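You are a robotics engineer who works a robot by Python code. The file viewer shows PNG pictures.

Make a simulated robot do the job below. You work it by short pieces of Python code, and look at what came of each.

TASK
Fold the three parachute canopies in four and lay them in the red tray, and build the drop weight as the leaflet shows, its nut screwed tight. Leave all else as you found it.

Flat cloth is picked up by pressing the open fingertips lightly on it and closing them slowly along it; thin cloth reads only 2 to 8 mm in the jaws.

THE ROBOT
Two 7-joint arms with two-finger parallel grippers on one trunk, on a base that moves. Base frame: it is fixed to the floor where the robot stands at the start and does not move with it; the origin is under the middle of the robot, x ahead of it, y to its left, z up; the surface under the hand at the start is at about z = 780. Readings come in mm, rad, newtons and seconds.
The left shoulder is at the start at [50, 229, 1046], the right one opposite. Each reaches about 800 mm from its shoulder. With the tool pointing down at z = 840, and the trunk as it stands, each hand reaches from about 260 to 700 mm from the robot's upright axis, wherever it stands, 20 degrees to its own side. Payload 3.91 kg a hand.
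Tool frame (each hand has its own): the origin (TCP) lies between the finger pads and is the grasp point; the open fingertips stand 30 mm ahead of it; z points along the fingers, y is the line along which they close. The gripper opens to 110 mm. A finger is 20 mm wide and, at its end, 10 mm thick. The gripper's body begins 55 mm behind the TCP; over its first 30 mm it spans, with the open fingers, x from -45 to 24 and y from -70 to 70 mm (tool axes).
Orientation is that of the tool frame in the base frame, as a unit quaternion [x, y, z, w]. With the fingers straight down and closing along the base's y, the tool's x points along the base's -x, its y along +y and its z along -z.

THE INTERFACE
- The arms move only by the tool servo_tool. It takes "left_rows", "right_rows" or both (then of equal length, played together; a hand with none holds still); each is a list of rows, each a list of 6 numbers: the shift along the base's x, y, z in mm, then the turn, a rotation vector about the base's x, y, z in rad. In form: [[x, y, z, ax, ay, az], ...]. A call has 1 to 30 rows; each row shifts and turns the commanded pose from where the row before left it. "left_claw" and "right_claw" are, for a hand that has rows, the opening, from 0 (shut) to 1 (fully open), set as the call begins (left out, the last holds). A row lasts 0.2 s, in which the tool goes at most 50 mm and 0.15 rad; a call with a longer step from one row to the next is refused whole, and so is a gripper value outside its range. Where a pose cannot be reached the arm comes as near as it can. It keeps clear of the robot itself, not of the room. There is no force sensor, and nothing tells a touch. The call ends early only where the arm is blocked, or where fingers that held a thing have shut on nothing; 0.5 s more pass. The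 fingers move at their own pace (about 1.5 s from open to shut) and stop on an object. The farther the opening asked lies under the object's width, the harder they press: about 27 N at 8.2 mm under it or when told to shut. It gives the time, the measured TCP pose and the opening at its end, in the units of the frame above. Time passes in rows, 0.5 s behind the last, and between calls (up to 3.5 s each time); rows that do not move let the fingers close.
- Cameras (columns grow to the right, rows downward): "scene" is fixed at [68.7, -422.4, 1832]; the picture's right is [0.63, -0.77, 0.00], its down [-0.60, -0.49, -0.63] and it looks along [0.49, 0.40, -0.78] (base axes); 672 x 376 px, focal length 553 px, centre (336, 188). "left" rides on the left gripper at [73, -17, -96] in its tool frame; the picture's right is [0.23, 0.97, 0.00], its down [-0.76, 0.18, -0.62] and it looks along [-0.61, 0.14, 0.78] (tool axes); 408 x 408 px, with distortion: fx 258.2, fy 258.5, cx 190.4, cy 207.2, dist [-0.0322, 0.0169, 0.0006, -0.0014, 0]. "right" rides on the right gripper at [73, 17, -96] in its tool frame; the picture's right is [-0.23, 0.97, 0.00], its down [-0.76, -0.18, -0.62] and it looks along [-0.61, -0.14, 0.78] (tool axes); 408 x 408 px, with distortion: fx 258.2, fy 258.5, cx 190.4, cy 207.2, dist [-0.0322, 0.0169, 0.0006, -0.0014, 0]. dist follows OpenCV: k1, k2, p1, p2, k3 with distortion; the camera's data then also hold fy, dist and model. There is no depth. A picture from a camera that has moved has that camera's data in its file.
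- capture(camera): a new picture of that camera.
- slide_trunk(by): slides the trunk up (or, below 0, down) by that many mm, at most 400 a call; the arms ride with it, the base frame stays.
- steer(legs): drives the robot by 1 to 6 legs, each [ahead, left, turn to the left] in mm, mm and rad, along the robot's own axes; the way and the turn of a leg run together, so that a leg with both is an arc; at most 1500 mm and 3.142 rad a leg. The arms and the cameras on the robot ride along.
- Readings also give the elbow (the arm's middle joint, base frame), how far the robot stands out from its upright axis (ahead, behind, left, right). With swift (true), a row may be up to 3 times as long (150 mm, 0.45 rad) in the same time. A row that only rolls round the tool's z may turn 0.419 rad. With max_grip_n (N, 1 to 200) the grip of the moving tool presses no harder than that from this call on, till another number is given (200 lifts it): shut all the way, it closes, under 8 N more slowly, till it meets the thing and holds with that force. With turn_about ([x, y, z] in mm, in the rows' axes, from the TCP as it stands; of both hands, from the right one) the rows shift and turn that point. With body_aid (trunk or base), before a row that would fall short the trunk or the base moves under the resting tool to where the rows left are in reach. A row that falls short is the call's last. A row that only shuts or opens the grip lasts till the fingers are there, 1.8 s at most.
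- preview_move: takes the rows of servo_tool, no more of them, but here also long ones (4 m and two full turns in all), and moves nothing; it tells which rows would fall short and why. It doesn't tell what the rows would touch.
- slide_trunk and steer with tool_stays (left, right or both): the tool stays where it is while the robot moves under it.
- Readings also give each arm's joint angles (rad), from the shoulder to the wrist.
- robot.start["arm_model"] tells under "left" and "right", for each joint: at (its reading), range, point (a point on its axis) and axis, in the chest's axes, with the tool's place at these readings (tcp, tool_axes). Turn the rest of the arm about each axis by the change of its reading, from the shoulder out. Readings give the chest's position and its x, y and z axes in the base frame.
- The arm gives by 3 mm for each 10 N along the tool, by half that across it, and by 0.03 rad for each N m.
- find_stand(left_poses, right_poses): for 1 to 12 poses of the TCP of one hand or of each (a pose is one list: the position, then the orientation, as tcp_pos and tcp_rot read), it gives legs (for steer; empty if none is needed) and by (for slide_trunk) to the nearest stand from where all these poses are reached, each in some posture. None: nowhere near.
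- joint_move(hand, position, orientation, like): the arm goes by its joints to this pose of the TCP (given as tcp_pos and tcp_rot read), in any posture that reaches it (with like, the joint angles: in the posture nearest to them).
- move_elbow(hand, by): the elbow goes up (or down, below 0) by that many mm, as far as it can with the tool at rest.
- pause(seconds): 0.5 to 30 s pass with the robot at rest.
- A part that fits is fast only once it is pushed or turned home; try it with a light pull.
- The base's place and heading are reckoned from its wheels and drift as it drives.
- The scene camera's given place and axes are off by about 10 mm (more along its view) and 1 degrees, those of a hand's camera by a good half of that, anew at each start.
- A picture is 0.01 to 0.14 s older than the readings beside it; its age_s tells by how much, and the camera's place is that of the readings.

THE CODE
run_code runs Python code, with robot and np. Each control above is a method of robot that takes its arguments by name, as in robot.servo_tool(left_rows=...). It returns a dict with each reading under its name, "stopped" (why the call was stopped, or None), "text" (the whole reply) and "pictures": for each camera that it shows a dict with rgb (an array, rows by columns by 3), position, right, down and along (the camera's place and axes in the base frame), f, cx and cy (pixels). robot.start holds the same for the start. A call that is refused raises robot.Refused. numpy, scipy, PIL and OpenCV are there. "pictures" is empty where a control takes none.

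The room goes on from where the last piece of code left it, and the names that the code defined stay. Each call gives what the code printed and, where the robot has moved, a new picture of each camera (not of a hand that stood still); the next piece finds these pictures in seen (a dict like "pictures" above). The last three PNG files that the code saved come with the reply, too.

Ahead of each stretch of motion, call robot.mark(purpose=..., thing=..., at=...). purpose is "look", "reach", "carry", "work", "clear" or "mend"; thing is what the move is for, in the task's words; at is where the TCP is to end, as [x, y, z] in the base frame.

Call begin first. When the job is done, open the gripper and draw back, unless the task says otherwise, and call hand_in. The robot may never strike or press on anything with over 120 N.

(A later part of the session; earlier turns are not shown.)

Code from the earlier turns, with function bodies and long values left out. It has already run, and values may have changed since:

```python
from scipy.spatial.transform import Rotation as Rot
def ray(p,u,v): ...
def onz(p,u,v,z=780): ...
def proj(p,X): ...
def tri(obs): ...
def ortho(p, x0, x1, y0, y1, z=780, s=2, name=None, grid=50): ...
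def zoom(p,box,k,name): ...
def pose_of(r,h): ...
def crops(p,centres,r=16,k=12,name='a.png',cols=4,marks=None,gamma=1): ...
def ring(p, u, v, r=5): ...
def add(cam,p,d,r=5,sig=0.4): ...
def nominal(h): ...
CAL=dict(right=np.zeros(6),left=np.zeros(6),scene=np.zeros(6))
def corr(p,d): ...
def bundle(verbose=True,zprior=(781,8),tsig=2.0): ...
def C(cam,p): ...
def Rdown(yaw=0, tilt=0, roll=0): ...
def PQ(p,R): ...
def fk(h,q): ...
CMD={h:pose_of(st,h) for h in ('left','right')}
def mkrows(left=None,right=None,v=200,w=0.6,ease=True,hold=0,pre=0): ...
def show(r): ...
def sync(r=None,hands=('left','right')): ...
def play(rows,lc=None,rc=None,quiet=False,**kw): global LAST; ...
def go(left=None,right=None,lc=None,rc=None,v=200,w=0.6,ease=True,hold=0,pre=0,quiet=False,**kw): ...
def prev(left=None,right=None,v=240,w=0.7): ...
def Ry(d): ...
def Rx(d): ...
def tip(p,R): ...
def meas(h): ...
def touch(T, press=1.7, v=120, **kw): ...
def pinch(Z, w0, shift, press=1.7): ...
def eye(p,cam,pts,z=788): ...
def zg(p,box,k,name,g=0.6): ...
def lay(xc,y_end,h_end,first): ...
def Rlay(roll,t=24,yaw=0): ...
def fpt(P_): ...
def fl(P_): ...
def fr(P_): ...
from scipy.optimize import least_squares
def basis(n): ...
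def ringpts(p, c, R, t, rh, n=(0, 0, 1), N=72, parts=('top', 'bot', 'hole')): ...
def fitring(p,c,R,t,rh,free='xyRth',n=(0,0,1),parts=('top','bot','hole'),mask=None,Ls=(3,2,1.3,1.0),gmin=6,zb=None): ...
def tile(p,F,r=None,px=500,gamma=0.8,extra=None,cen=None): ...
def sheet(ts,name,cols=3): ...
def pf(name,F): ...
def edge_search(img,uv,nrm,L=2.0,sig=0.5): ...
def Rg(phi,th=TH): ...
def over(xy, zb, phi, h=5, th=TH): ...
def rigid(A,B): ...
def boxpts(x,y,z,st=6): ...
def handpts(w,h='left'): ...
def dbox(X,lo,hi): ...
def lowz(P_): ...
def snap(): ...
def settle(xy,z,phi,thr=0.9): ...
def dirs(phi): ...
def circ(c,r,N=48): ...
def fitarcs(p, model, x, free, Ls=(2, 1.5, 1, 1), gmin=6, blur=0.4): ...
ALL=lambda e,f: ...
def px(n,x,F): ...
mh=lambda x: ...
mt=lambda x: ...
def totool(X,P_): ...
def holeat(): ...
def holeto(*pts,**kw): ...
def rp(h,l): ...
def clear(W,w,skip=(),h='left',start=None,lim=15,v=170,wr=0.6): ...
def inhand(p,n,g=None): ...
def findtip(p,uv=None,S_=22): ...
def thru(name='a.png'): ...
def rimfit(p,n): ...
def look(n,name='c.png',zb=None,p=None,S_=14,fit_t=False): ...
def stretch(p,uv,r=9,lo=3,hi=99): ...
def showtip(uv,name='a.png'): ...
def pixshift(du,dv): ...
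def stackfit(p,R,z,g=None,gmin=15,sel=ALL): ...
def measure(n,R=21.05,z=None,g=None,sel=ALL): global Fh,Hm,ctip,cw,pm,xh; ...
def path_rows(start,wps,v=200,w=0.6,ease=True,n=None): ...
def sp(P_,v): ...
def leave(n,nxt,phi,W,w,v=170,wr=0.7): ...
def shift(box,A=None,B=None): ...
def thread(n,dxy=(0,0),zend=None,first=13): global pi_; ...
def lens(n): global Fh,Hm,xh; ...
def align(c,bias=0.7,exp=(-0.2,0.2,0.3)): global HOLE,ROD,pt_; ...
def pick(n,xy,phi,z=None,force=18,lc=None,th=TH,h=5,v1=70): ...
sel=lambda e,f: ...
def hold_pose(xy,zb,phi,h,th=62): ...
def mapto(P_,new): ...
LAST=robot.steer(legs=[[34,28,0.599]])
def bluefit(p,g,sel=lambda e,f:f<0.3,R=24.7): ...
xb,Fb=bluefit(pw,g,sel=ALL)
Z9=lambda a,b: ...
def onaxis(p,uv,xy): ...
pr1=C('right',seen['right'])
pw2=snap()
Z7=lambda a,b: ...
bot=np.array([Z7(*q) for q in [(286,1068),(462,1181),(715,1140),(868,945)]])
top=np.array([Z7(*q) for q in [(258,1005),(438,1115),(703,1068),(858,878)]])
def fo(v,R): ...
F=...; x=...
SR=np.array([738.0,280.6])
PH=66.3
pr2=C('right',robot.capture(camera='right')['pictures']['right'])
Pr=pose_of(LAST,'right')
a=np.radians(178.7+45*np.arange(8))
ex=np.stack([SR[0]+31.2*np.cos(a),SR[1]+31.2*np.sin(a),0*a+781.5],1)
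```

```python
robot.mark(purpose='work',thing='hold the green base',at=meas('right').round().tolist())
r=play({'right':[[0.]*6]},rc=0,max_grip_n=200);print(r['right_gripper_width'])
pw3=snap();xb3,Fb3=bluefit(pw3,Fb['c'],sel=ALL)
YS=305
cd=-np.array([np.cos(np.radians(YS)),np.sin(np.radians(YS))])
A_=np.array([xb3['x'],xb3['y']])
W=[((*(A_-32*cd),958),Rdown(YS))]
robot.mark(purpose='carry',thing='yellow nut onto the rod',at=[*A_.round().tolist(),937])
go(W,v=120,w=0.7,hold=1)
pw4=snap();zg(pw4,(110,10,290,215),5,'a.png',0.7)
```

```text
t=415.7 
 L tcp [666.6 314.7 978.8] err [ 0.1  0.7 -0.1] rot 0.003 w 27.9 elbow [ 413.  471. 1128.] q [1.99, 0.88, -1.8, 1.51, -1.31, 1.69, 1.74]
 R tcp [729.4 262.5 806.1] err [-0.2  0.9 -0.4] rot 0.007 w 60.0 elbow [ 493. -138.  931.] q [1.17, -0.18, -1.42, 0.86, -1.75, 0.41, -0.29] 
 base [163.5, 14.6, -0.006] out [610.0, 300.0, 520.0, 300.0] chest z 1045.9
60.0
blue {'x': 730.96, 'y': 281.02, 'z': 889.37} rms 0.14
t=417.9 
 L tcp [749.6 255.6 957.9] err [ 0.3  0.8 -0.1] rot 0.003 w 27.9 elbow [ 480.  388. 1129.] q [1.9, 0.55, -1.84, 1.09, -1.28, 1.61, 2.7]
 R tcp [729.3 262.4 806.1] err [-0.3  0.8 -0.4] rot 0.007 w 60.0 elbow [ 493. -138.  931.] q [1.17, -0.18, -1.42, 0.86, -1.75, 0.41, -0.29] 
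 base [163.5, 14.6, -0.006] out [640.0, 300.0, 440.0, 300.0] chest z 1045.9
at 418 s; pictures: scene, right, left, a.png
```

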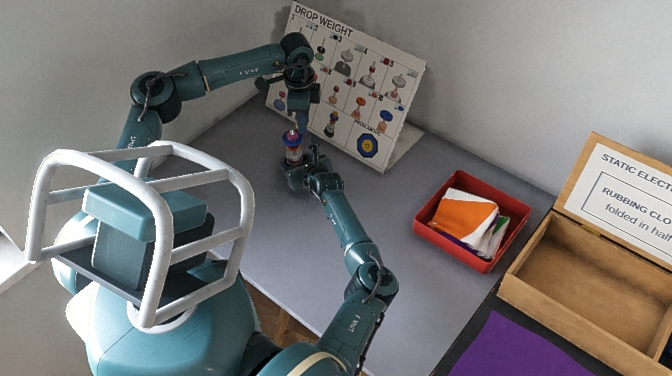

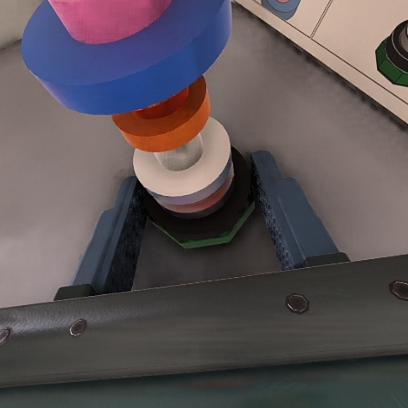

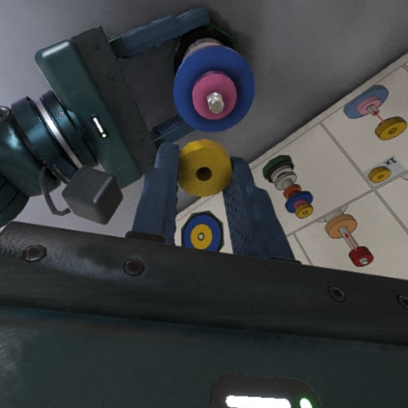

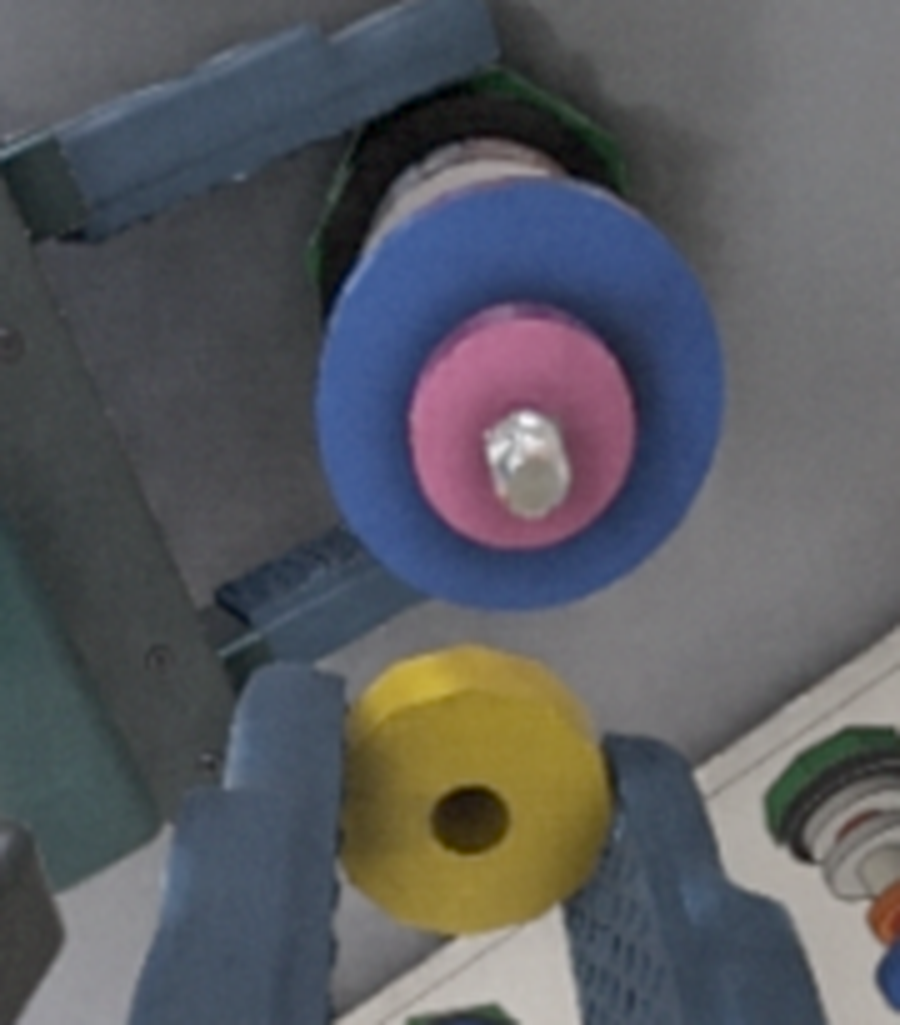

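```python
P4=pose_of(LAST,'left');zb=P4[0][2]-30
Z5=lambda a,b:(110+a/5-.5,10+b/5-.5)
xb4,Fb4=bluefit(pw4,onz(pw4,*Z5(520,395),889),sel=lambda e,f:f<0.6)
xp,Fp=fitarcs(pw4,lambda x:[(np.array([x['x'],x['y'],xb4['z']+8.1]),x['R'],lambda e,f:f<0.6)],dict(x=xb4['x'],y=xb4['y'],R=12.8),'xyR',Ls=(2,1.2,1));px('pink',xp,Fp)
tipz=xb4['z']+24.8;print('tip',onz(pw4,*Z5(531,485),tipz).round(2))
print('tri blue',tri([(pw4,*proj(pw4,Fb4['c'])[0]),(pw3,*proj(pw3,Fb3['c'])[0])]))
g=onz(pw4,*Z5(470,821),zb+10.2)
xn,Fn=fitarcs(pw4,lambda x:[(np.array([x['x'],x['y'],zb+10.2]),x['h'],ALL)],dict(x=g[0],y=g[1],h=4.2),'xyh',Ls=(2,1.2,1));px('nut hole',xn,Fn)
print('nut in tool',totool(Fn['c'],P4).round(2))
uv=proj(pw4,onz(pw4,*Z5(531,485),tipz))[0];c=onz(pw4,*uv,tipz)
sheet([tile(pw4,Fb4,r=50),tile(pw4,Fp,r=30),tile(pw4,None,r=14,cen=uv,extra=np.vstack([circ(c,3,16)[0],circ(c-[0,0,3],4,24)[0]])),tile(pw4,Fn,r=36),tile(pw4,None,r=40,cen=(290,188),gamma=0.7),tile(pw4,None,r=45,cen=(372,120),gamma=0.7)],'a.png')
```

```text
blue {'x': 732.62, 'y': 280.45, 'z': 891.63} rms 0.06
pink {'x': 732.64, 'y': 280.24, 'R': 12.96} rms 0.06
tip [732.5 279.9 916.4]
tri blue (array([732.6, 279.9, 887.5]), [array([-1.2, -1.3]), array([ 1.4, -0.2])])
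nut hole {'x': 749.23, 'y': 256.14, 'h': 4.27} rms 0.05
nut in tool [ 0.7  0.  19.8]
at 418 s; pictures: a.png
```

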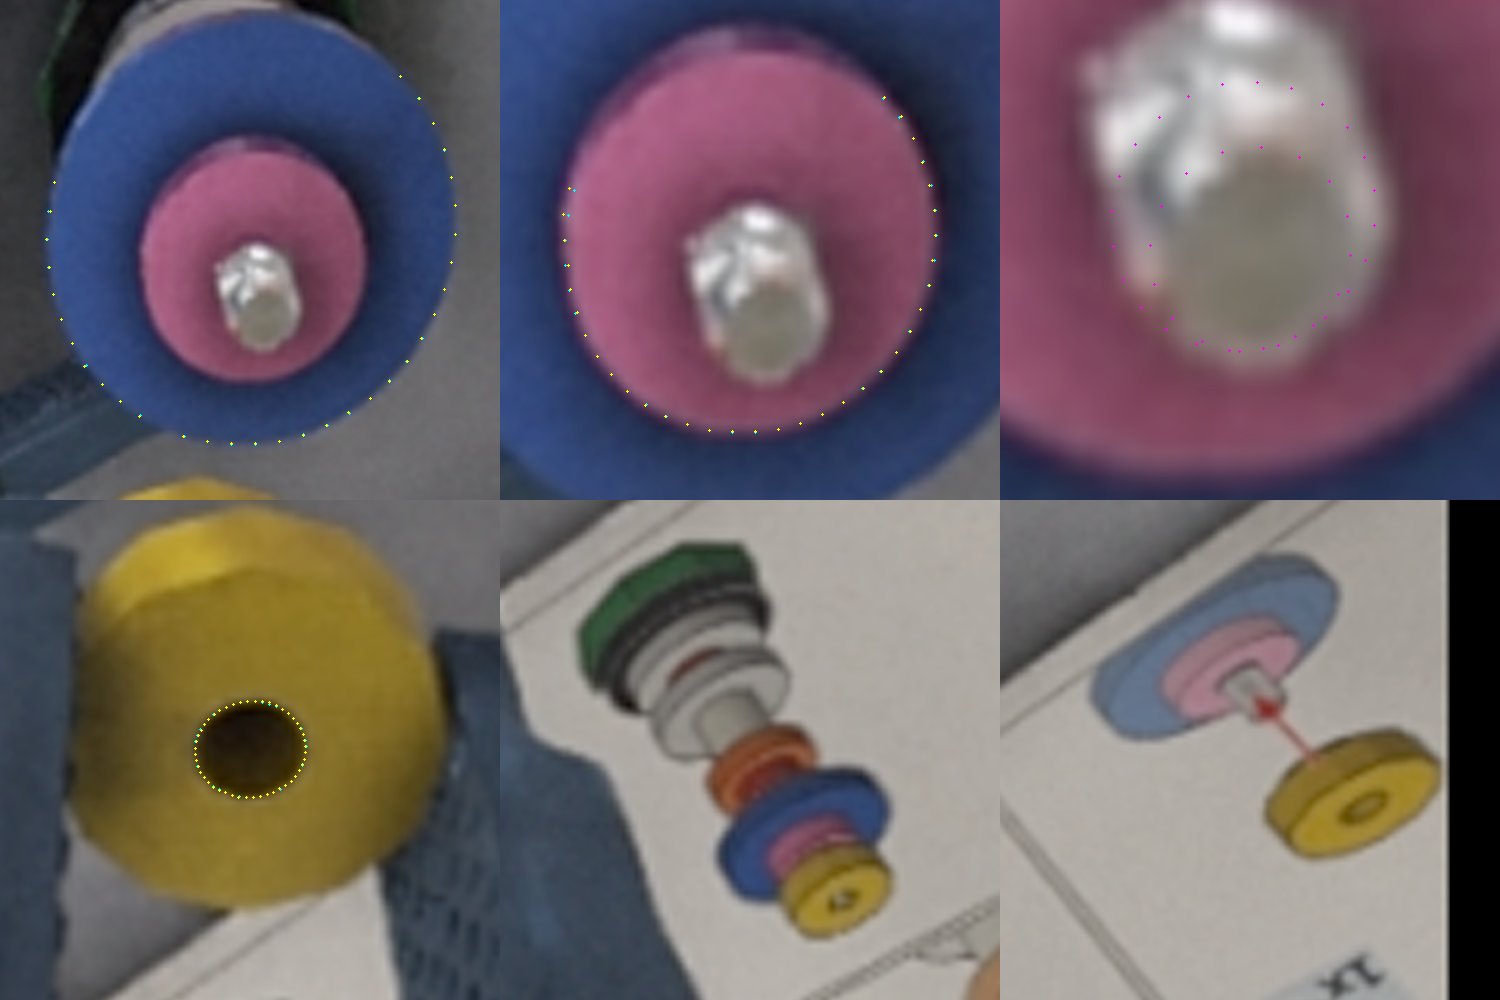

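```python
HOLE=totool([xn['x'],xn['y'],zb],P4);print(HOLE)
tipz=915.7;ROD=onz(pw4,*(uv+[0.45,0.35]),tipz);print(ROD)
holeto((*ROD[:2],920.0),v=70,hold=1);print('hole-tip',(holeat()-ROD).round(2))
pw5=snap()
def ringsfit(p,g,zb0,sel):
    m=lambda x:[(np.array([x['x'],x['y'],x['z']]),24.7,lambda e,f:sel(e,f)&(f<0.0)),(np.array([x['x'],x['y'],x['z']-7.8]),24.7,lambda e,f:sel(e,f)&(f>0.25)),(np.array([x['x'],x['y'],x['z']]),24.7,lambda e,f:sel(e,f)&(f>0.6))]
    x,F=fitarcs(p,m,dict(x=g[0],y=g[1],z=zb0),'xyz',Ls=(2.5,1.5,1),gmin=6);px('blue',x,F);return x,F
ts=[]
for p in (pw3,pw4,pw5):
    x,F=ringsfit(p,ROD,890.5,ALL if p is not pw5 else (lambda e,f:f>0.1));ts.append(tile(p,F,r=60,px=560))
sheet(ts,'a.png');zg(pw5,(135,75,275,215),7,'b.png',0.7)
```

```text
[ 0.7  0.  30. ]
[733.  279.9 915.7]
t=419.0 
 L tcp [733.2 279.1 950.2] err [0.1 0.5 0.1] rot 0.004 w 27.9 elbow [ 465.  414. 1125.] q [1.9, 0.64, -1.84, 1.2, -1.3, 1.6, 2.71]
 R tcp [729.3 262.4 806.1] err [-0.3  0.8 -0.4] rot 0.007 w 60.0 elbow [ 493. -138.  931.] q [1.17, -0.18, -1.42, 0.86, -1.75, 0.41, -0.29] 
 base [163.5, 14.6, -0.006] out [630.0, 300.0, 470.0, 300.0] chest z 1045.9
hole-tip [-0.2 -0.3  4.5]
blue {'x': 735.67, 'y': 271.93, 'z': 876.33} rms 0.26
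blue {'x': 732.32, 'y': 280.56, 'z': 892.25} rms 0.17
blue {'x': 732.07, 'y': 281.19, 'z': 894.59} rms 0.12
at 419 s; pictures: scene, left, a.png, b.png
```

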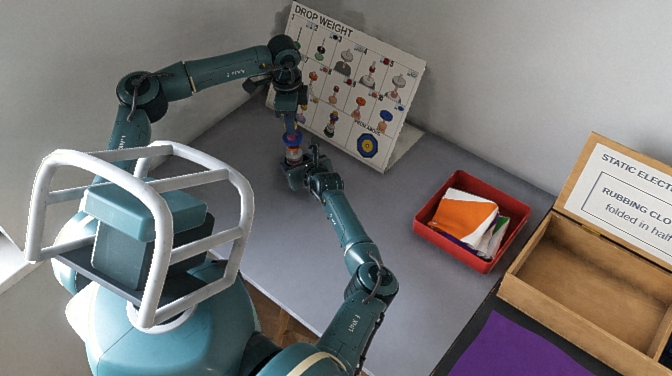

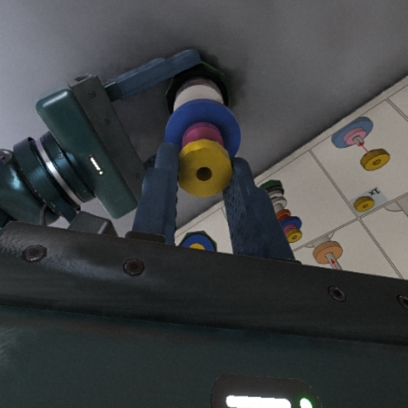

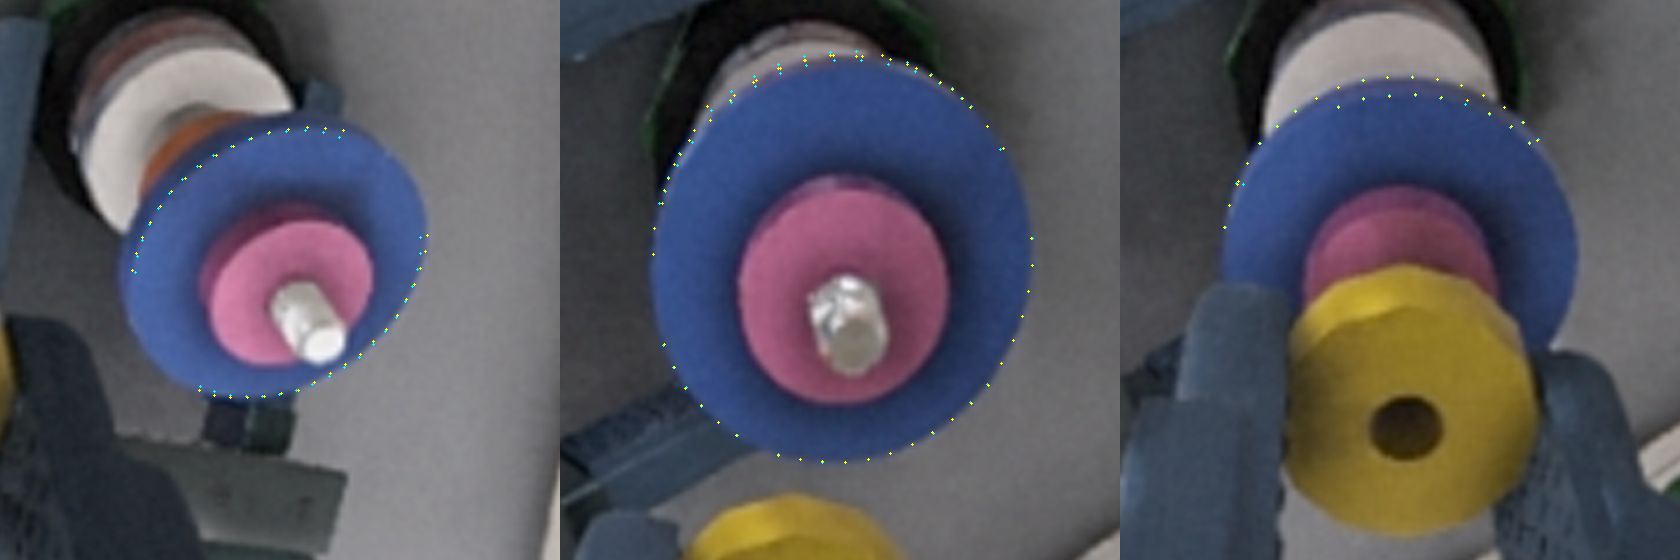

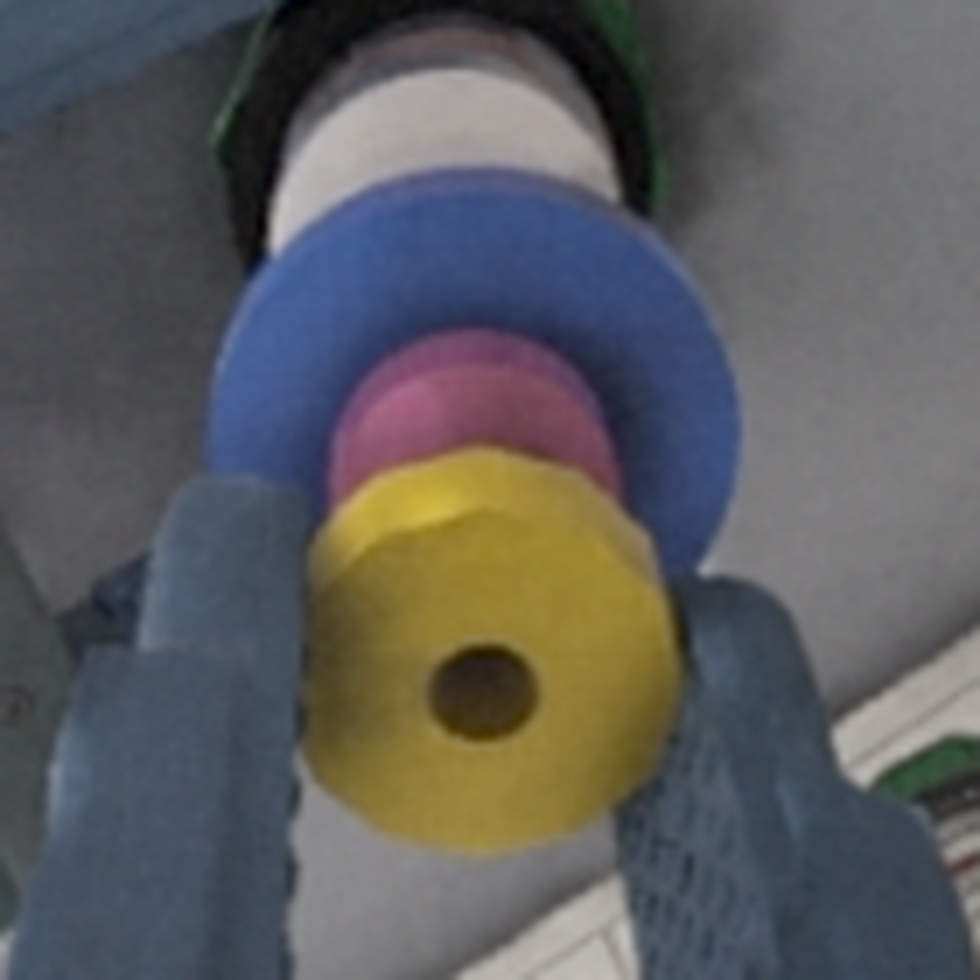

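```python
def zerr(): return meas('left')[2]-CMD['left'][0][2]
h0=holeat();holeto((h0[0]+0.1,h0[1]+0.2,910.5),v=14,hold=1);print('nut bottom',holeat().round(2),'err',zerr())
pw6=snap();zg(pw6,(150,110,260,220),8,'a.png',0.7)
```

```text
t=420.2 
 L tcp [733.1 279.  945. ] err [-0.1  0.2  4.6] rot 0.008 w 27.9 elbow [ 464.  415. 1127.] q [1.92, 0.64, -1.88, 1.21, -1.28, 1.57, 2.71]
 R tcp [729.2 262.3 806. ] err [-0.4  0.7 -0.5] rot 0.007 w 60.0 elbow [ 493. -138.  931.] q [1.17, -0.18, -1.42, 0.86, -1.75, 0.41, -0.29] 
 base [163.5, 14.5, -0.008] out [630.0, 300.0, 470.0, 300.0] chest z 1045.5
nut bottom [732.9 279.5 915. ] err 4.599450238344957
at 420 s; pictures: scene, left, a.png
```

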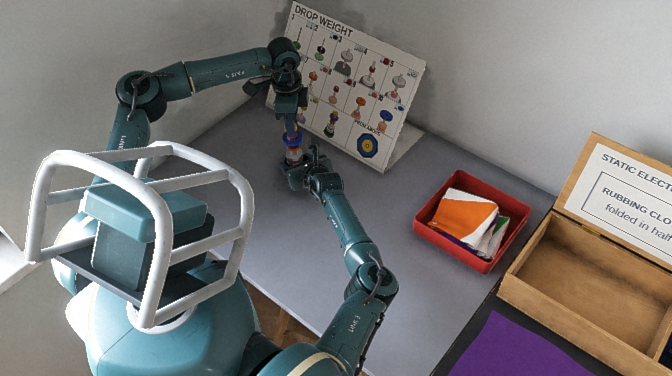

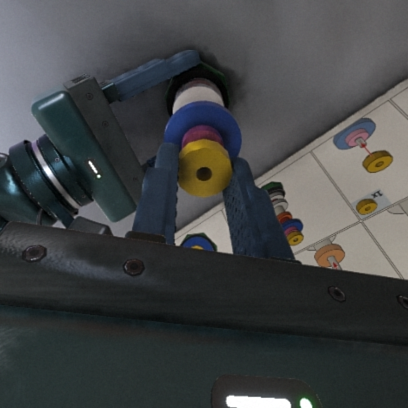

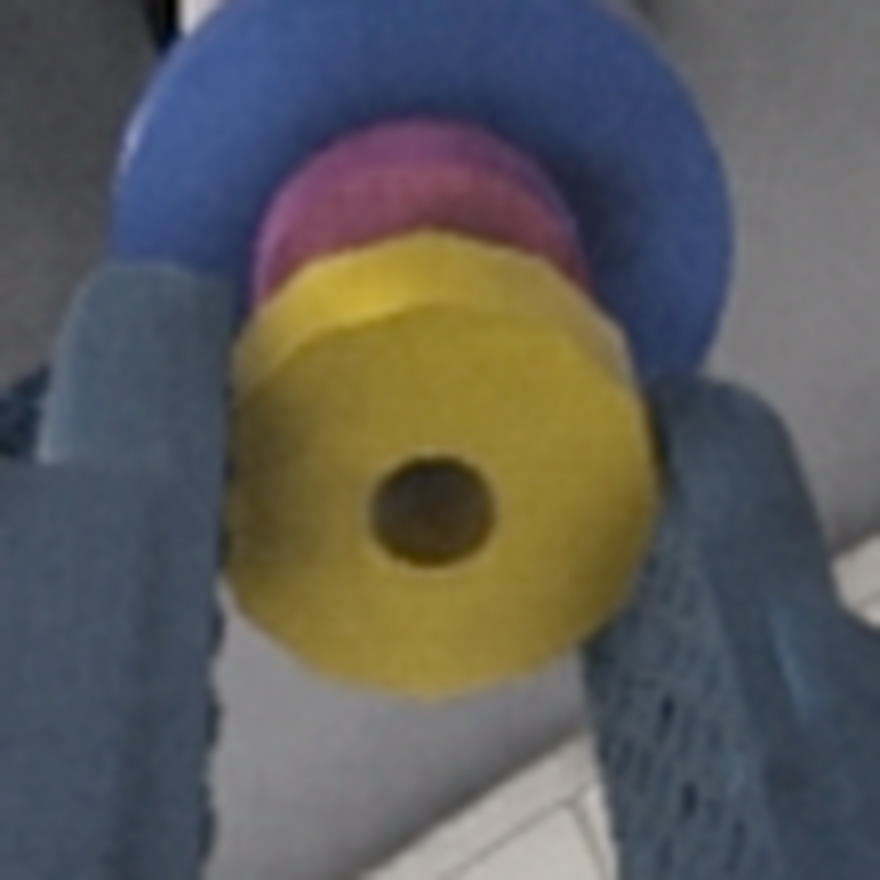

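```python
def roll(deg,dz=0,step=0.3,hold=1,dxy=(0,0),**kw):
    a=np.radians(deg);n=int(np.ceil(abs(a)/step))+1;wt=np.ones(n);wt[0]=wt[-1]=0.5;wt/=wt.sum()
    rows=[[dxy[0]*k,dxy[1]*k,dz*k,0,0,a*k] for k in wt]+[[0.]*6]*hold
    r=play({'left':rows},quiet=True,**kw);rep();return r
def yawerr(h='left'): return Rot.from_matrix(pose_of(LAST,h)[1]@CMD[h][1].T).as_rotvec()
def rep():
    print('t %.1f'%LAST['time'],'L tcp',meas('left').round(2),'err',(meas('left')-CMD['left'][0]).round(2),'rot err',yawerr().round(4).tolist(),'w',LAST['left_gripper_width'],'j7',LAST['left_joint angles'][6],'| R err',(meas('right')-CMD['right'][0]).round(2),yawerr('right').round(4).tolist(),'w',LAST['right_gripper_width'])
rep()
robot.mark(purpose='work',thing='screw the nut on',at=[733,279,930])
try: roll(-90)
except robot.Refused as e: print('refused',e)
pw7=snap();zg(pw7,(150,110,260,220),8,'a.png',0.7)
```

```text
t 420.2 L tcp [733.1 279.  945. ] err [-0.1  0.2  4.6] rot err [-0.0037, -0.0071, -0.0005] w 27.9 j7 2.709 | R err [-0.4  0.7 -0.5] [-0.0001, 0.0033, -0.0065] w 60.0
t 422.0 L tcp [733.3 279.7 940.6] err [0.1 0.9 0.2] rot err [-0.0056, 0.0045, -0.0053] w 27.9 j7 1.145 | R err [ 0.1  0.7 -0.1] [0.0044, 0.0095, -0.0072] w 60.0
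at 422 s; pictures: scene, left, a.png
```

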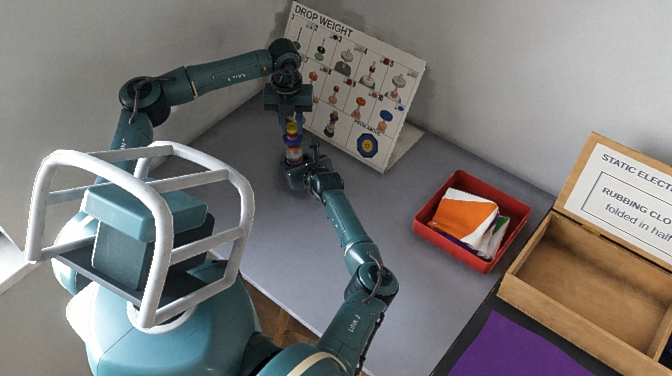

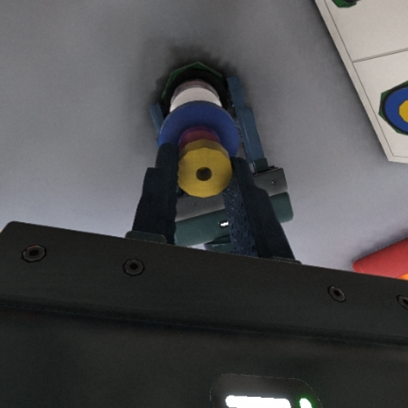

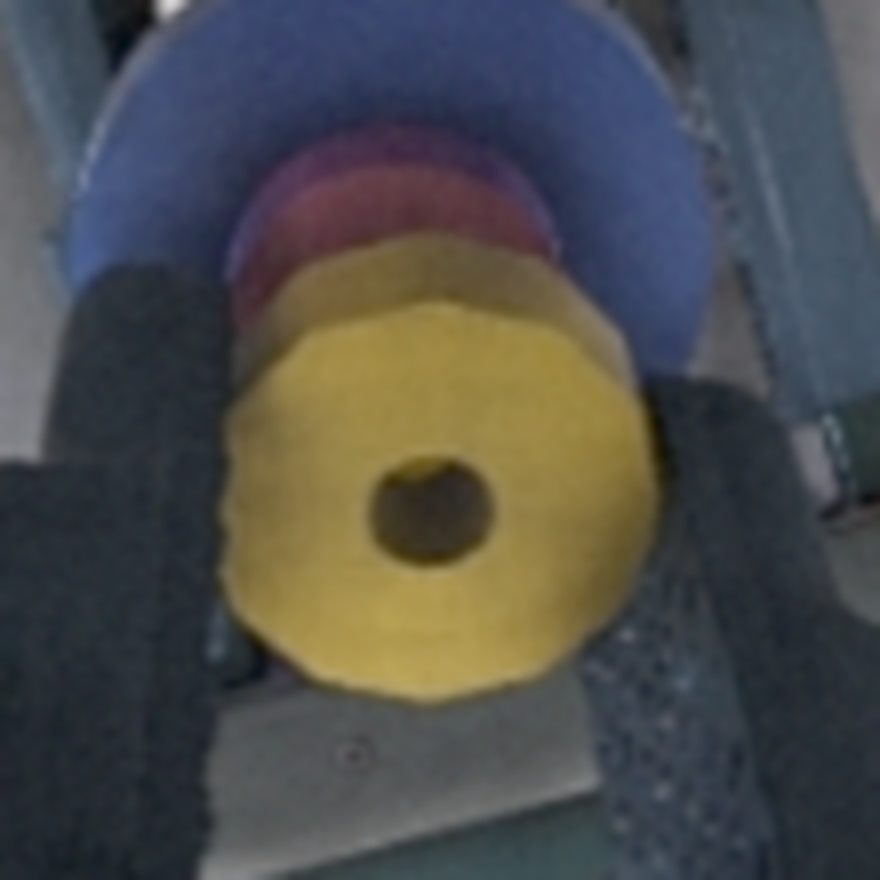

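```python
def overlay(p,P_,zblue=891,r=55):
    h=P_[0]+P_[1]@HOLE;c=lambda z,R:circ([h[0],h[1],z],R,72)[0]
    ex=np.vstack([c(zblue,24.7),c(zblue,12.85),c(zblue+8.1,12.85),c(h[2]+10.2,4.25)])
    return tile(p,None,r=r,cen=(202,150),px=750,gamma=0.65,extra=ex)
P7=pose_of(LAST,'left');P6=(np.array([733.1,279.,945.]),None)
def campose(p):
    # tool pose from a corrected picture, using the fixed camera-in-tool of pw7
    Rc=np.stack([p['right'],p['down'],p['along']],1);R7=np.stack([pw7['right'],pw7['down'],pw7['along']],1)
    R=Rc@R7.T@P7[1];return (np.array(p['position'])-R@totool(pw7['position'],P7),R)
sheet([overlay(p,campose(p)) for p in (pw6,pw7)],'a.png',2)
pr3=C('right',robot.capture(camera='right')['pictures']['right'])
A=seen_r_before=None
sheet([tile(p,None,r=130,cen=(150,125),px=750) for p in (pr2,pr3)],'b.png',2)
zg(seen['scene'],(270,105,320,180),14,'c.png',0.7)
```

```text
at 422 s; pictures: a.png, b.png, c.png
```

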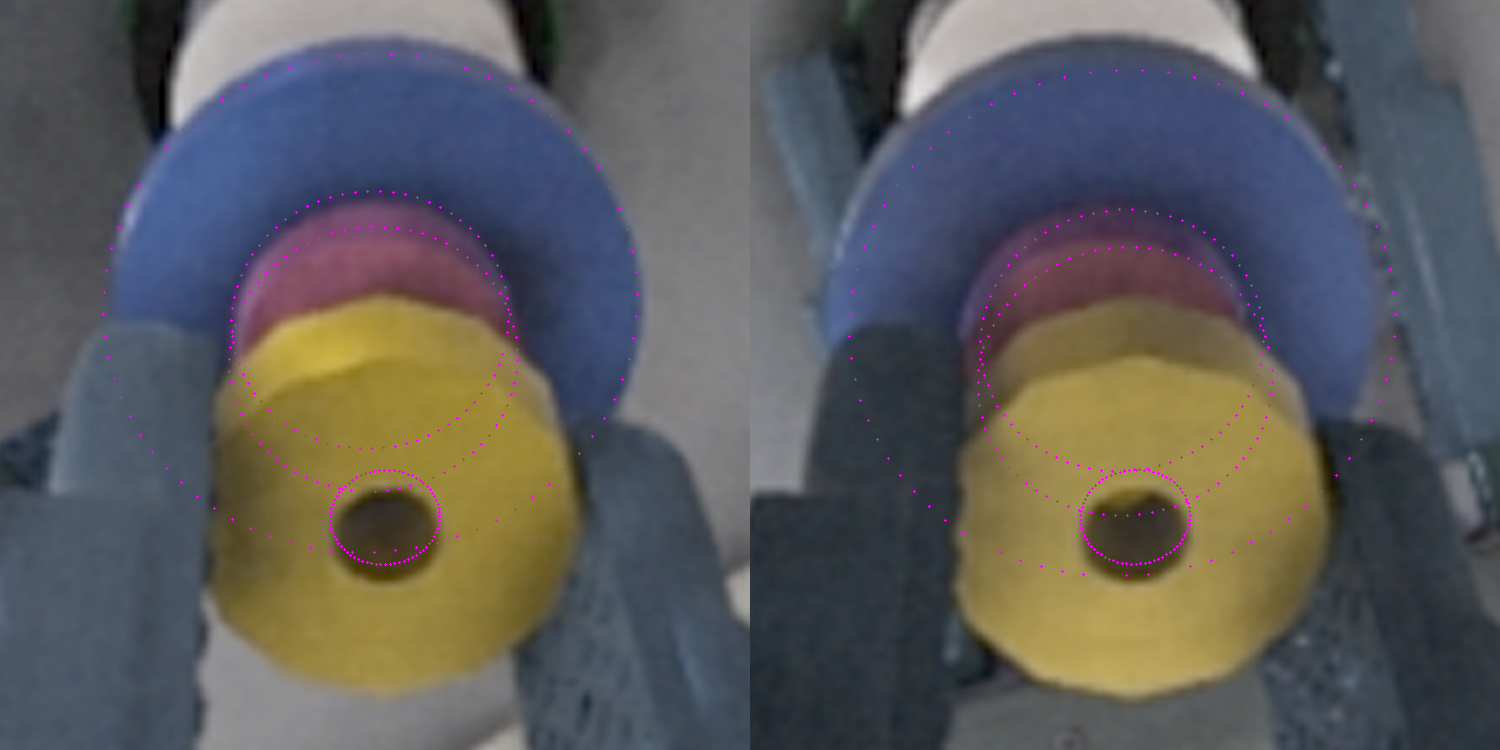

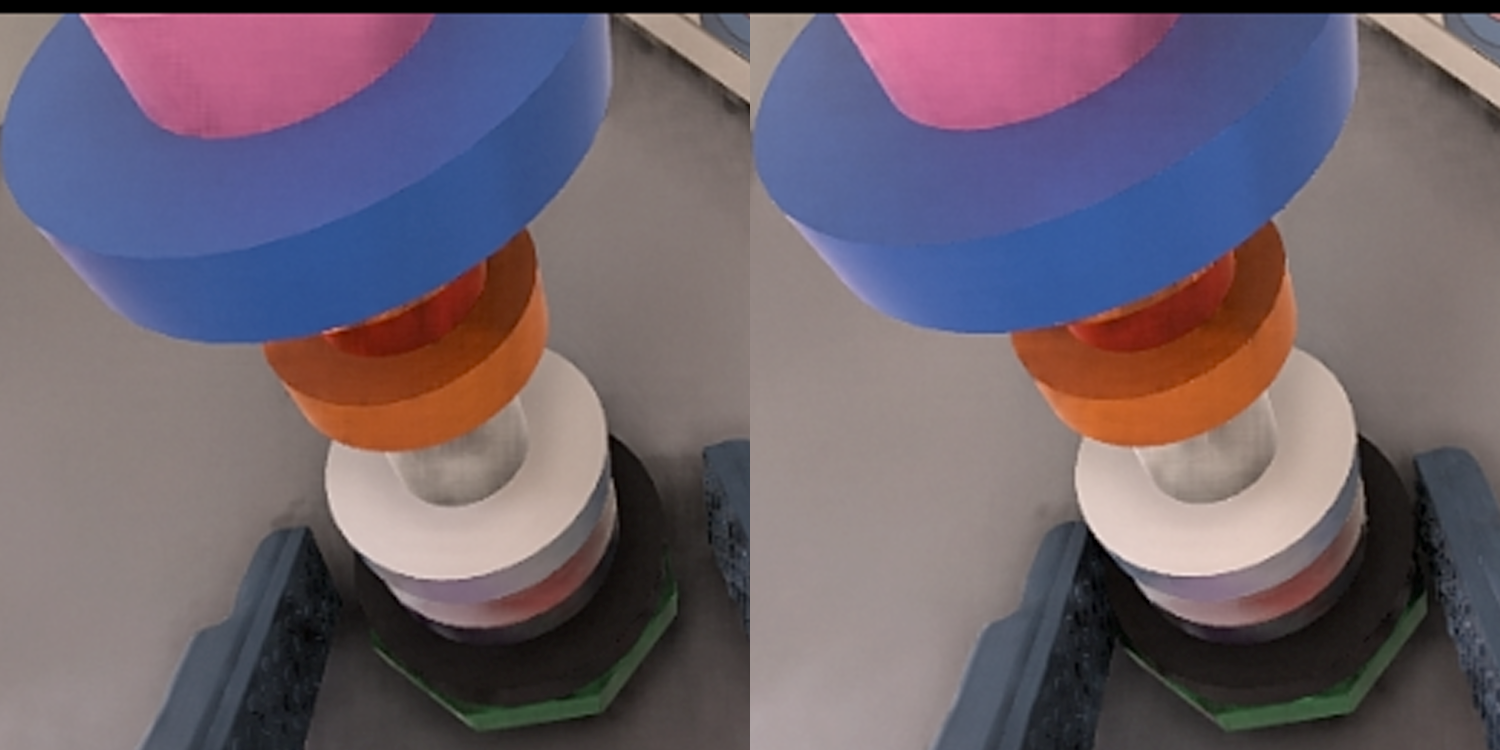

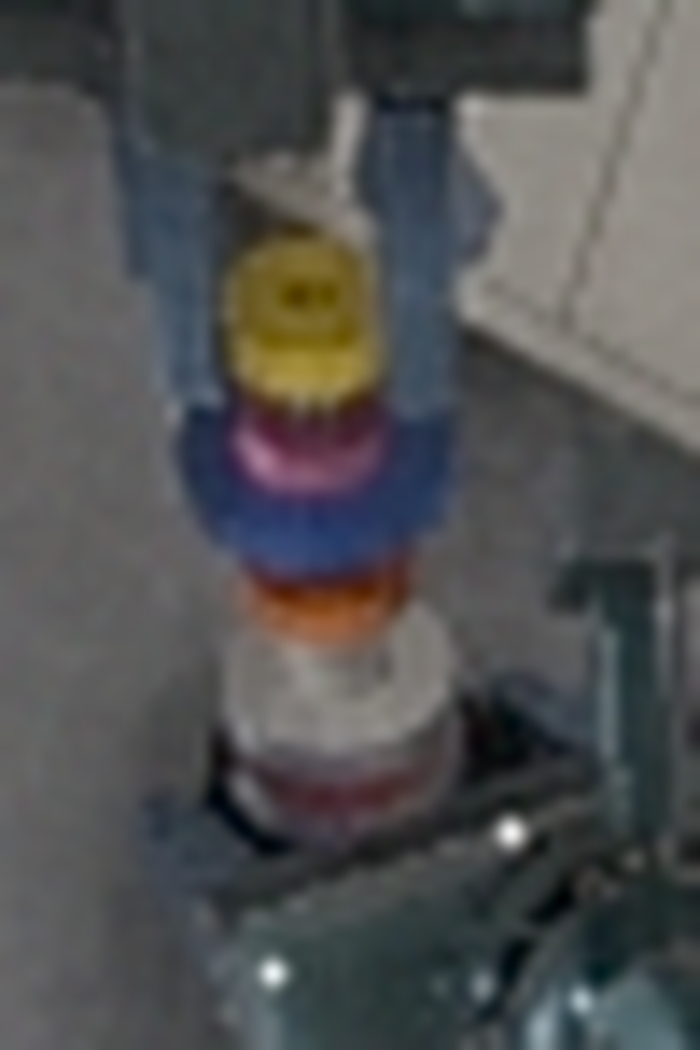

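```python
rr=robot.capture(camera='left');pw8=C('left',rr['pictures']['left']);P8=pose_of(rr,'left');print(P8[0],totool(pw8['position'],P8))
CT=totool(pw8['position'],P8)
ts=[]
for p in (pw4,pw6,pw8):
    q=dict(p);q['rgb']=np.clip(p['rgb'].astype(float)*4,0,255).astype(np.uint8);ts.append(tile(q,None,r=12,cen=(203.6,173.5),px=500,gamma=1))
zb=P8[0][2]-30
xn,Fn=fitarcs(pw8,lambda x:[(np.array([x['x'],x['y'],zb+10.2]),x['h'],lambda e,f:f<0.5)],dict(zip('xyh',[*onz(pw8,203.6,173.5,zb+10.2)[:2],4.25])),'xyh',Ls=(1.5,1,1));px('nut hole',xn,Fn);print(totool(Fn['c'],P8))
for nm,z,R,sel in [('blue bottom',881.5,24.7,lambda e,f:f>0.3),('pink bottom',889.3,12.85,lambda e,f:f>0.4),('washer top',832.5,21.0,lambda e,f:f>0.5)]:
    x,F=fitarcs(pw8,lambda x:[(np.array([x['x'],x['y'],z]),R,sel)],dict(x=732.7,y=281.3),'xy',Ls=(3,1.5,1));px(nm,x,F);print('   in tool',totool(F['c'],P8).round(2));ts.append(tile(pw8,F,r=50,px=500,gamma=0.6))
sheet(ts,'a.png')
```

```text
Traceback (most recent call last):
  File "code169", line 2, in <module>
    rr=robot.capture(camera='left');pw8=C('left',rr['pictures']['left']);P8=pose_of(rr,'left');print(P8[0],totool(pw8['position'],P8))
                                                                            ~~~~~~~^^^^^^^^^^^
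  File "code4", line 2, in pose_of
    def pose_of(r,h): return np.array(r[h+'_tcp_pos'],float),Rot.from_quat(r[h+'_tcp_rot']).as_matrix()
                                      ~^^^^^^^^^^^^^^
KeyError: 'left_tcp_pos'
at 422 s; pictures: none, as the robot has not moved
```

```python
NC=corr(nominal('left'),CAL['left']);RN=np.stack([NC['right'],NC['down'],NC['along']],1)
def campose(p):
    Rc=np.stack([p['right'],p['down'],p['along']],1);R=Rc@RN.T;return (np.array(p['position'])-R@NC['position'],R)
print(NC['position'],totool(pw7['position'],P7),totool(pw4['position'],P4))
pw8=snap();P8=campose(pw8);print(P8[0],P7[0],campose(pw4)[0],P4[0],Rot.from_matrix(campose(pw4)[1]@P4[1].T).as_rotvec().round(4).tolist(),Rot.from_matrix(P8[1]@P7[1].T).as_rotvec().round(4).tolist())
ts=[]
for p in (pw4,pw6,pw8):
    q=dict(p);q['rgb']=np.clip(p['rgb'].astype(float)*4,0,255).astype(np.uint8);ts.append(tile(q,None,r=12,cen=(203.6,173.5),px=500,gamma=1))
    P_=campose(p);zb=P_[0][2]-30
    xn,Fn=fitarcs(p,lambda x:[(np.array([x['x'],x['y'],zb+10.2]),x['h'],lambda e,f:f<0.5)],dict(zip('xyh',[*onz(p,203.6,173.5,zb+10.2)[:2],4.25])),'xyh',Ls=(1.5,1,1));px('nut hole',xn,Fn);print(totool(Fn['c'],P_))
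for nm,z,R,sel in [('blue bottom',881.5,24.7,lambda e,f:f>0.3),('pink bottom',889.3,12.85,lambda e,f:f>0.4),('washer top',832.5,21.0,lambda e,f:f>0.5)]:
    x,F=fitarcs(pw8,lambda x:[(np.array([x['x'],x['y'],z]),R,sel)],dict(x=732.7,y=281.3),'xy',Ls=(3,1.5,1));px(nm,x,F);print('   in tool',totool(F['c'],P8).round(2));ts.append(tile(pw8,F,r=50,px=500,gamma=0.6))
sheet(ts,'a.png')
```

```text
[ 69.5 -21.7 -98.8] [ 67.9 -22.2 -98.8] [ 69.7 -22.6 -98.7]
[731.6 279.1 940.6] [733.3 279.7 940.6] [748.8 255.  957.9] [749.6 255.6 957.9] [-0.0023, -0.0004, 0.0007] [-0.0007, 0.0006, 0.0006]
nut hole {'x': 749.25, 'y': 256.1, 'h': 4.24} rms 0.03
[ 0.7  1.  19.8]
nut hole {'x': 733.1, 'y': 279.77, 'h': 4.22} rms 0.04
[ 0.7  1.1 19.8]
nut hole {'x': 732.62, 'y': 278.61, 'h': 4.25} rms 0.04
[ 0.7  0.9 19.8]
blue bottom {'x': 732.65, 'y': 281.2} rms 0.08
   in tool [ 2.5 -1.3 59.1]
pink bottom {'x': 732.47, 'y': 280.79} rms 0.14
   in tool [ 2.  -1.  51.3]
washer top {'x': 731.1, 'y': 280.64} rms 0.04
   in tool [  1.3  -1.8 108.1]
at 422 s; pictures: a.png
```

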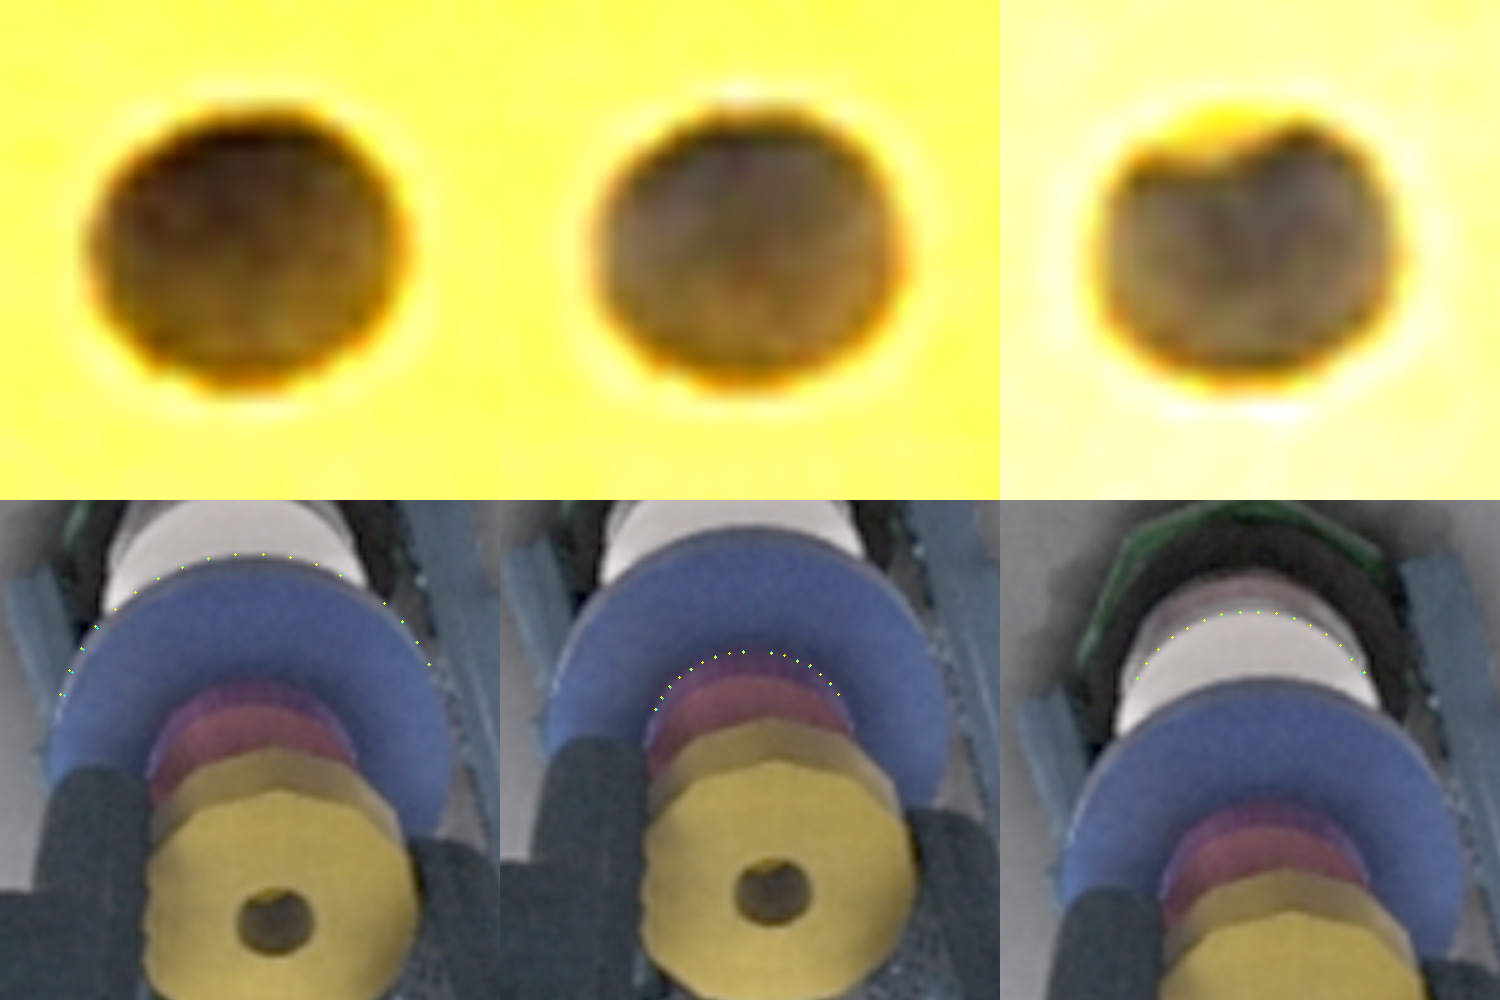

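```python
def rel(p,zblue,tag):
    P_=campose(p);zb=P_[0][2]-30;out={}
    xn,Fn=fitarcs(p,lambda x:[(np.array([x['x'],x['y'],zb+10.2]),x['h'],lambda e,f:f<0.5)],dict(zip('xyh',[*onz(p,203.6,173.5,zb+10.2)[:2],4.25])),'xyh',Ls=(1.5,1,1));n=Fn['c']
    for nm,z,R,sel in [('blue',zblue-7.8,24.7,lambda e,f:f>0.3),('pink',zblue,12.85,lambda e,f:f>0.4),('washer',zblue-56.8,21.0,lambda e,f:f>0.5)]:
        best=None
        for dx in(-2,0,2):
            g=np.array([732.7,280.6])+dx*P_[1][:2,0]
            x,F=fitarcs(p,lambda x:[(np.array([x['x'],x['y'],z]),R,sel)],dict(x=g[0],y=g[1]),'xy',Ls=(2,1.5,1),gmin=12)
            m=F['E'][0][0];sc=(m&(np.linalg.norm(F['E'][0][1]-proj(p,F['G'][0][0]),axis=1)<0.4)).sum()+F['c'][:2]@P_[1][:2,0]*1e-3
            if best is None or sc>best[0]: best=(sc,F['c'])
        d=best[1]-n;out[nm]=((d[:2]@P_[1][:2,:2]).round(2).tolist(),d[:2].round(2).tolist())
    print(tag,'z',round(zb,1),out)
for zbl in (888,891):
    print('blue top',zbl)
    for tag,p in (('pw5',pw5),('pw6',pw6),('pw8',pw8)): rel(p,zbl,tag)
```

```text
blue top 888
pw5 z 920.2 {'blue': ([0.07, 0.45], [0.33, 0.31]), 'pink': ([-0.29, 0.58], [0.64, 0.09]), 'washer': ([-0.07, -0.49], [-0.36, -0.34])}
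pw6 z 915.1 {'blue': ([0.13, 0.46], [0.3, 0.37]), 'pink': ([-0.35, 0.48], [0.59, -0.01]), 'washer': ([-0.14, -0.4], [-0.25, -0.35])}
pw8 z 910.6 {'blue': ([1.17, -1.96], [-0.15, 2.28]), 'pink': ([0.79, -1.79], [-0.37, 1.92]), 'washer': ([-0.39, -2.46], [-1.72, 1.8])}
blue top 891
pw5 z 920.2 {'blue': ([0.9, 0.25], [-0.31, 0.88]), 'pink': ([0.74, 0.23], [-0.23, 0.74]), 'washer': ([0.57, -0.71], [-0.91, 0.06])}
pw6 z 915.1 {'blue': ([0.93, 0.17], [-0.4, 0.86]), 'pink': ([0.72, 0.06], [-0.36, 0.62]), 'washer': ([0.52, -0.64], [-0.82, 0.06])}
pw8 z 910.6 {'blue': ([1.94, -2.38], [0.24, 3.06]), 'pink': ([-1.14, -1.26], [-1.66, 0.39]), 'washer': ([0.3, -2.63], [-1.25, 2.34])}
at 422 s; pictures: none, as the robot has not moved
```

```python
EE=np.array([1.5,1.5]);AX=np.array([733.8,281.4])
def tcpfor(R): return AX-R[:2,:2]@EE
p,R=CMD['left'];d=tcpfor(R)-meas('left')[:2];print(d)
play({'left':[[d[0]*.5,d[1]*.5,-0.7,0,0,0],[d[0]*.5,d[1]*.5,-1.3,0,0,0],[0,0,-1.5,0,0,0],[0.]*6]},quiet=True);rep()
pw9=snap();rel(pw9,888.5,'now')
def holeview(p):
    q=dict(p);q['rgb']=np.clip(p['rgb'].astype(float)*2.2,0,255).astype(np.uint8);return [tile(p,None,r=55,cen=(202,150),px=600,gamma=0.65),tile(q,None,r=14,cen=(203.6,173.5),px=600,gamma=1)]
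sheet(holeview(pw9),'a.png',2)
```

```text
[-1.6  2.1]
t 422.8 L tcp [732.1 281.5 937.5] err [0.5 0.7 0.6] rot err [-0.005, 0.0026, -0.0015] w 27.9 j7 1.148 | R err [-0.   0.9 -0. ] [-0.0033, 0.0007, 0.0016] w 60.0
now z 907.5 {'blue': ([0.99, -1.06], [0.21, 1.43]), 'pink': ([0.56, -0.95], [-0.09, 1.1]), 'washer': ([-0.41, -1.11], [-0.97, 0.68])}
at 423 s; pictures: scene, left, a.png
```

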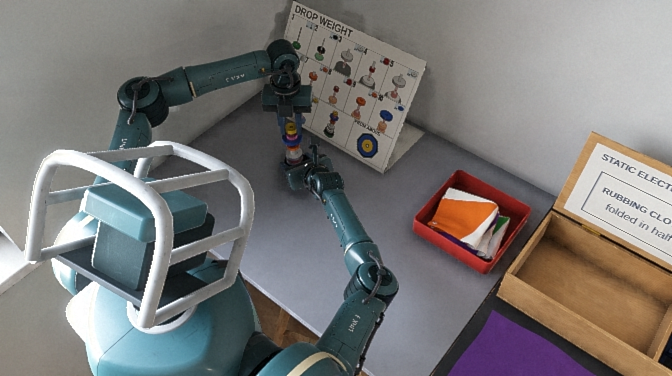

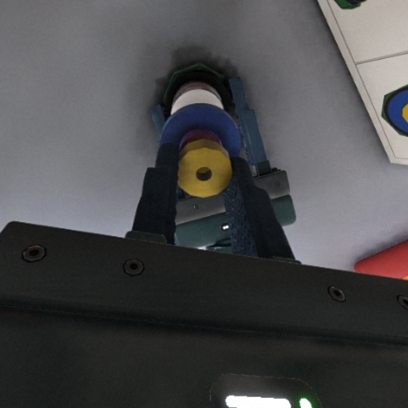

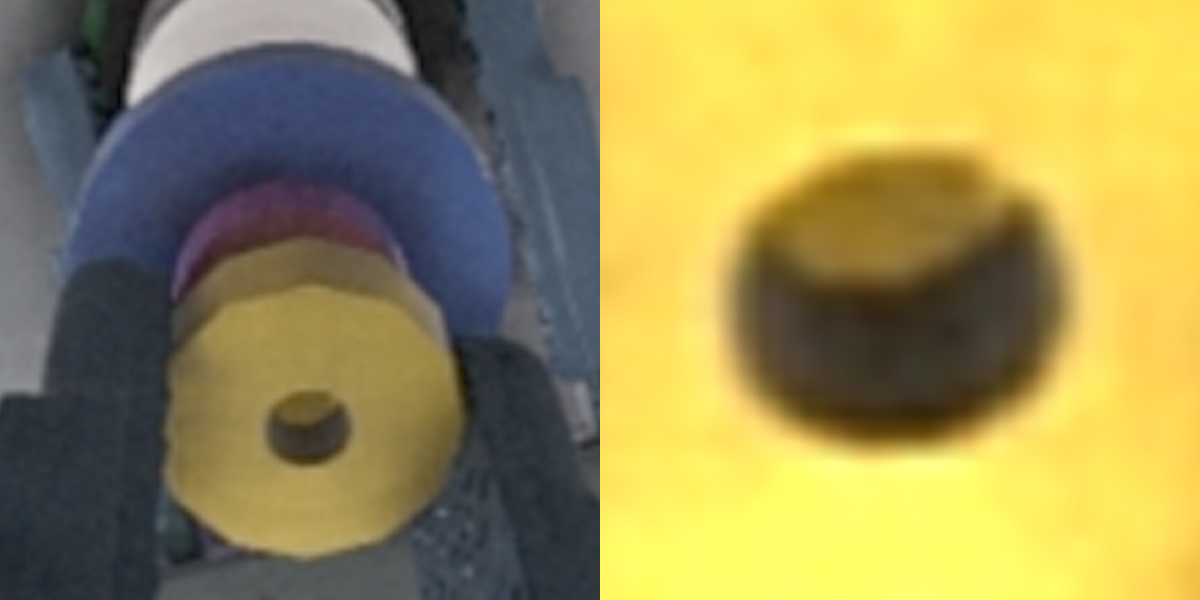

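```python
for it in range(4):
    play({'left':[[-0.05*(it==0),0.25*(it==0),-1.5,0,0,0],[0,0.25*(it==0),-1.5,0,0,0]]},quiet=True);rep()
    if zerr()>1.8: break
pw9=snap();rel(pw9,888.5,'now');sheet(holeview(pw9),'a.png',2)
```

```text
t 423.4 L tcp [731.4 281.7 935.2] err [-0.2  0.3  1.3] rot err [-0.0094, 0.0033, -0.0015] w 27.7 j7 1.15 | R err [-0.1  0.9  0.1] [-0.0033, 0.0007, 0.0016] w 60.0
t 424.3 L tcp [731.6 281.4 935.1] err [0.  0.1 4.2] rot err [-0.0069, 0.002, -0.0015] w 27.7 j7 1.15 | R err [-0.2  0.9 -0. ] [-0.001, 0.0022, 0.0011] w 60.0
now z 905.0 {'blue': ([1.57, -0.95], [0.74, 1.68]), 'pink': ([1.15, -0.87], [0.45, 1.37]), 'washer': ([-0.04, -1.04], [-0.63, 0.83])}
at 424 s; pictures: scene, a.png
```

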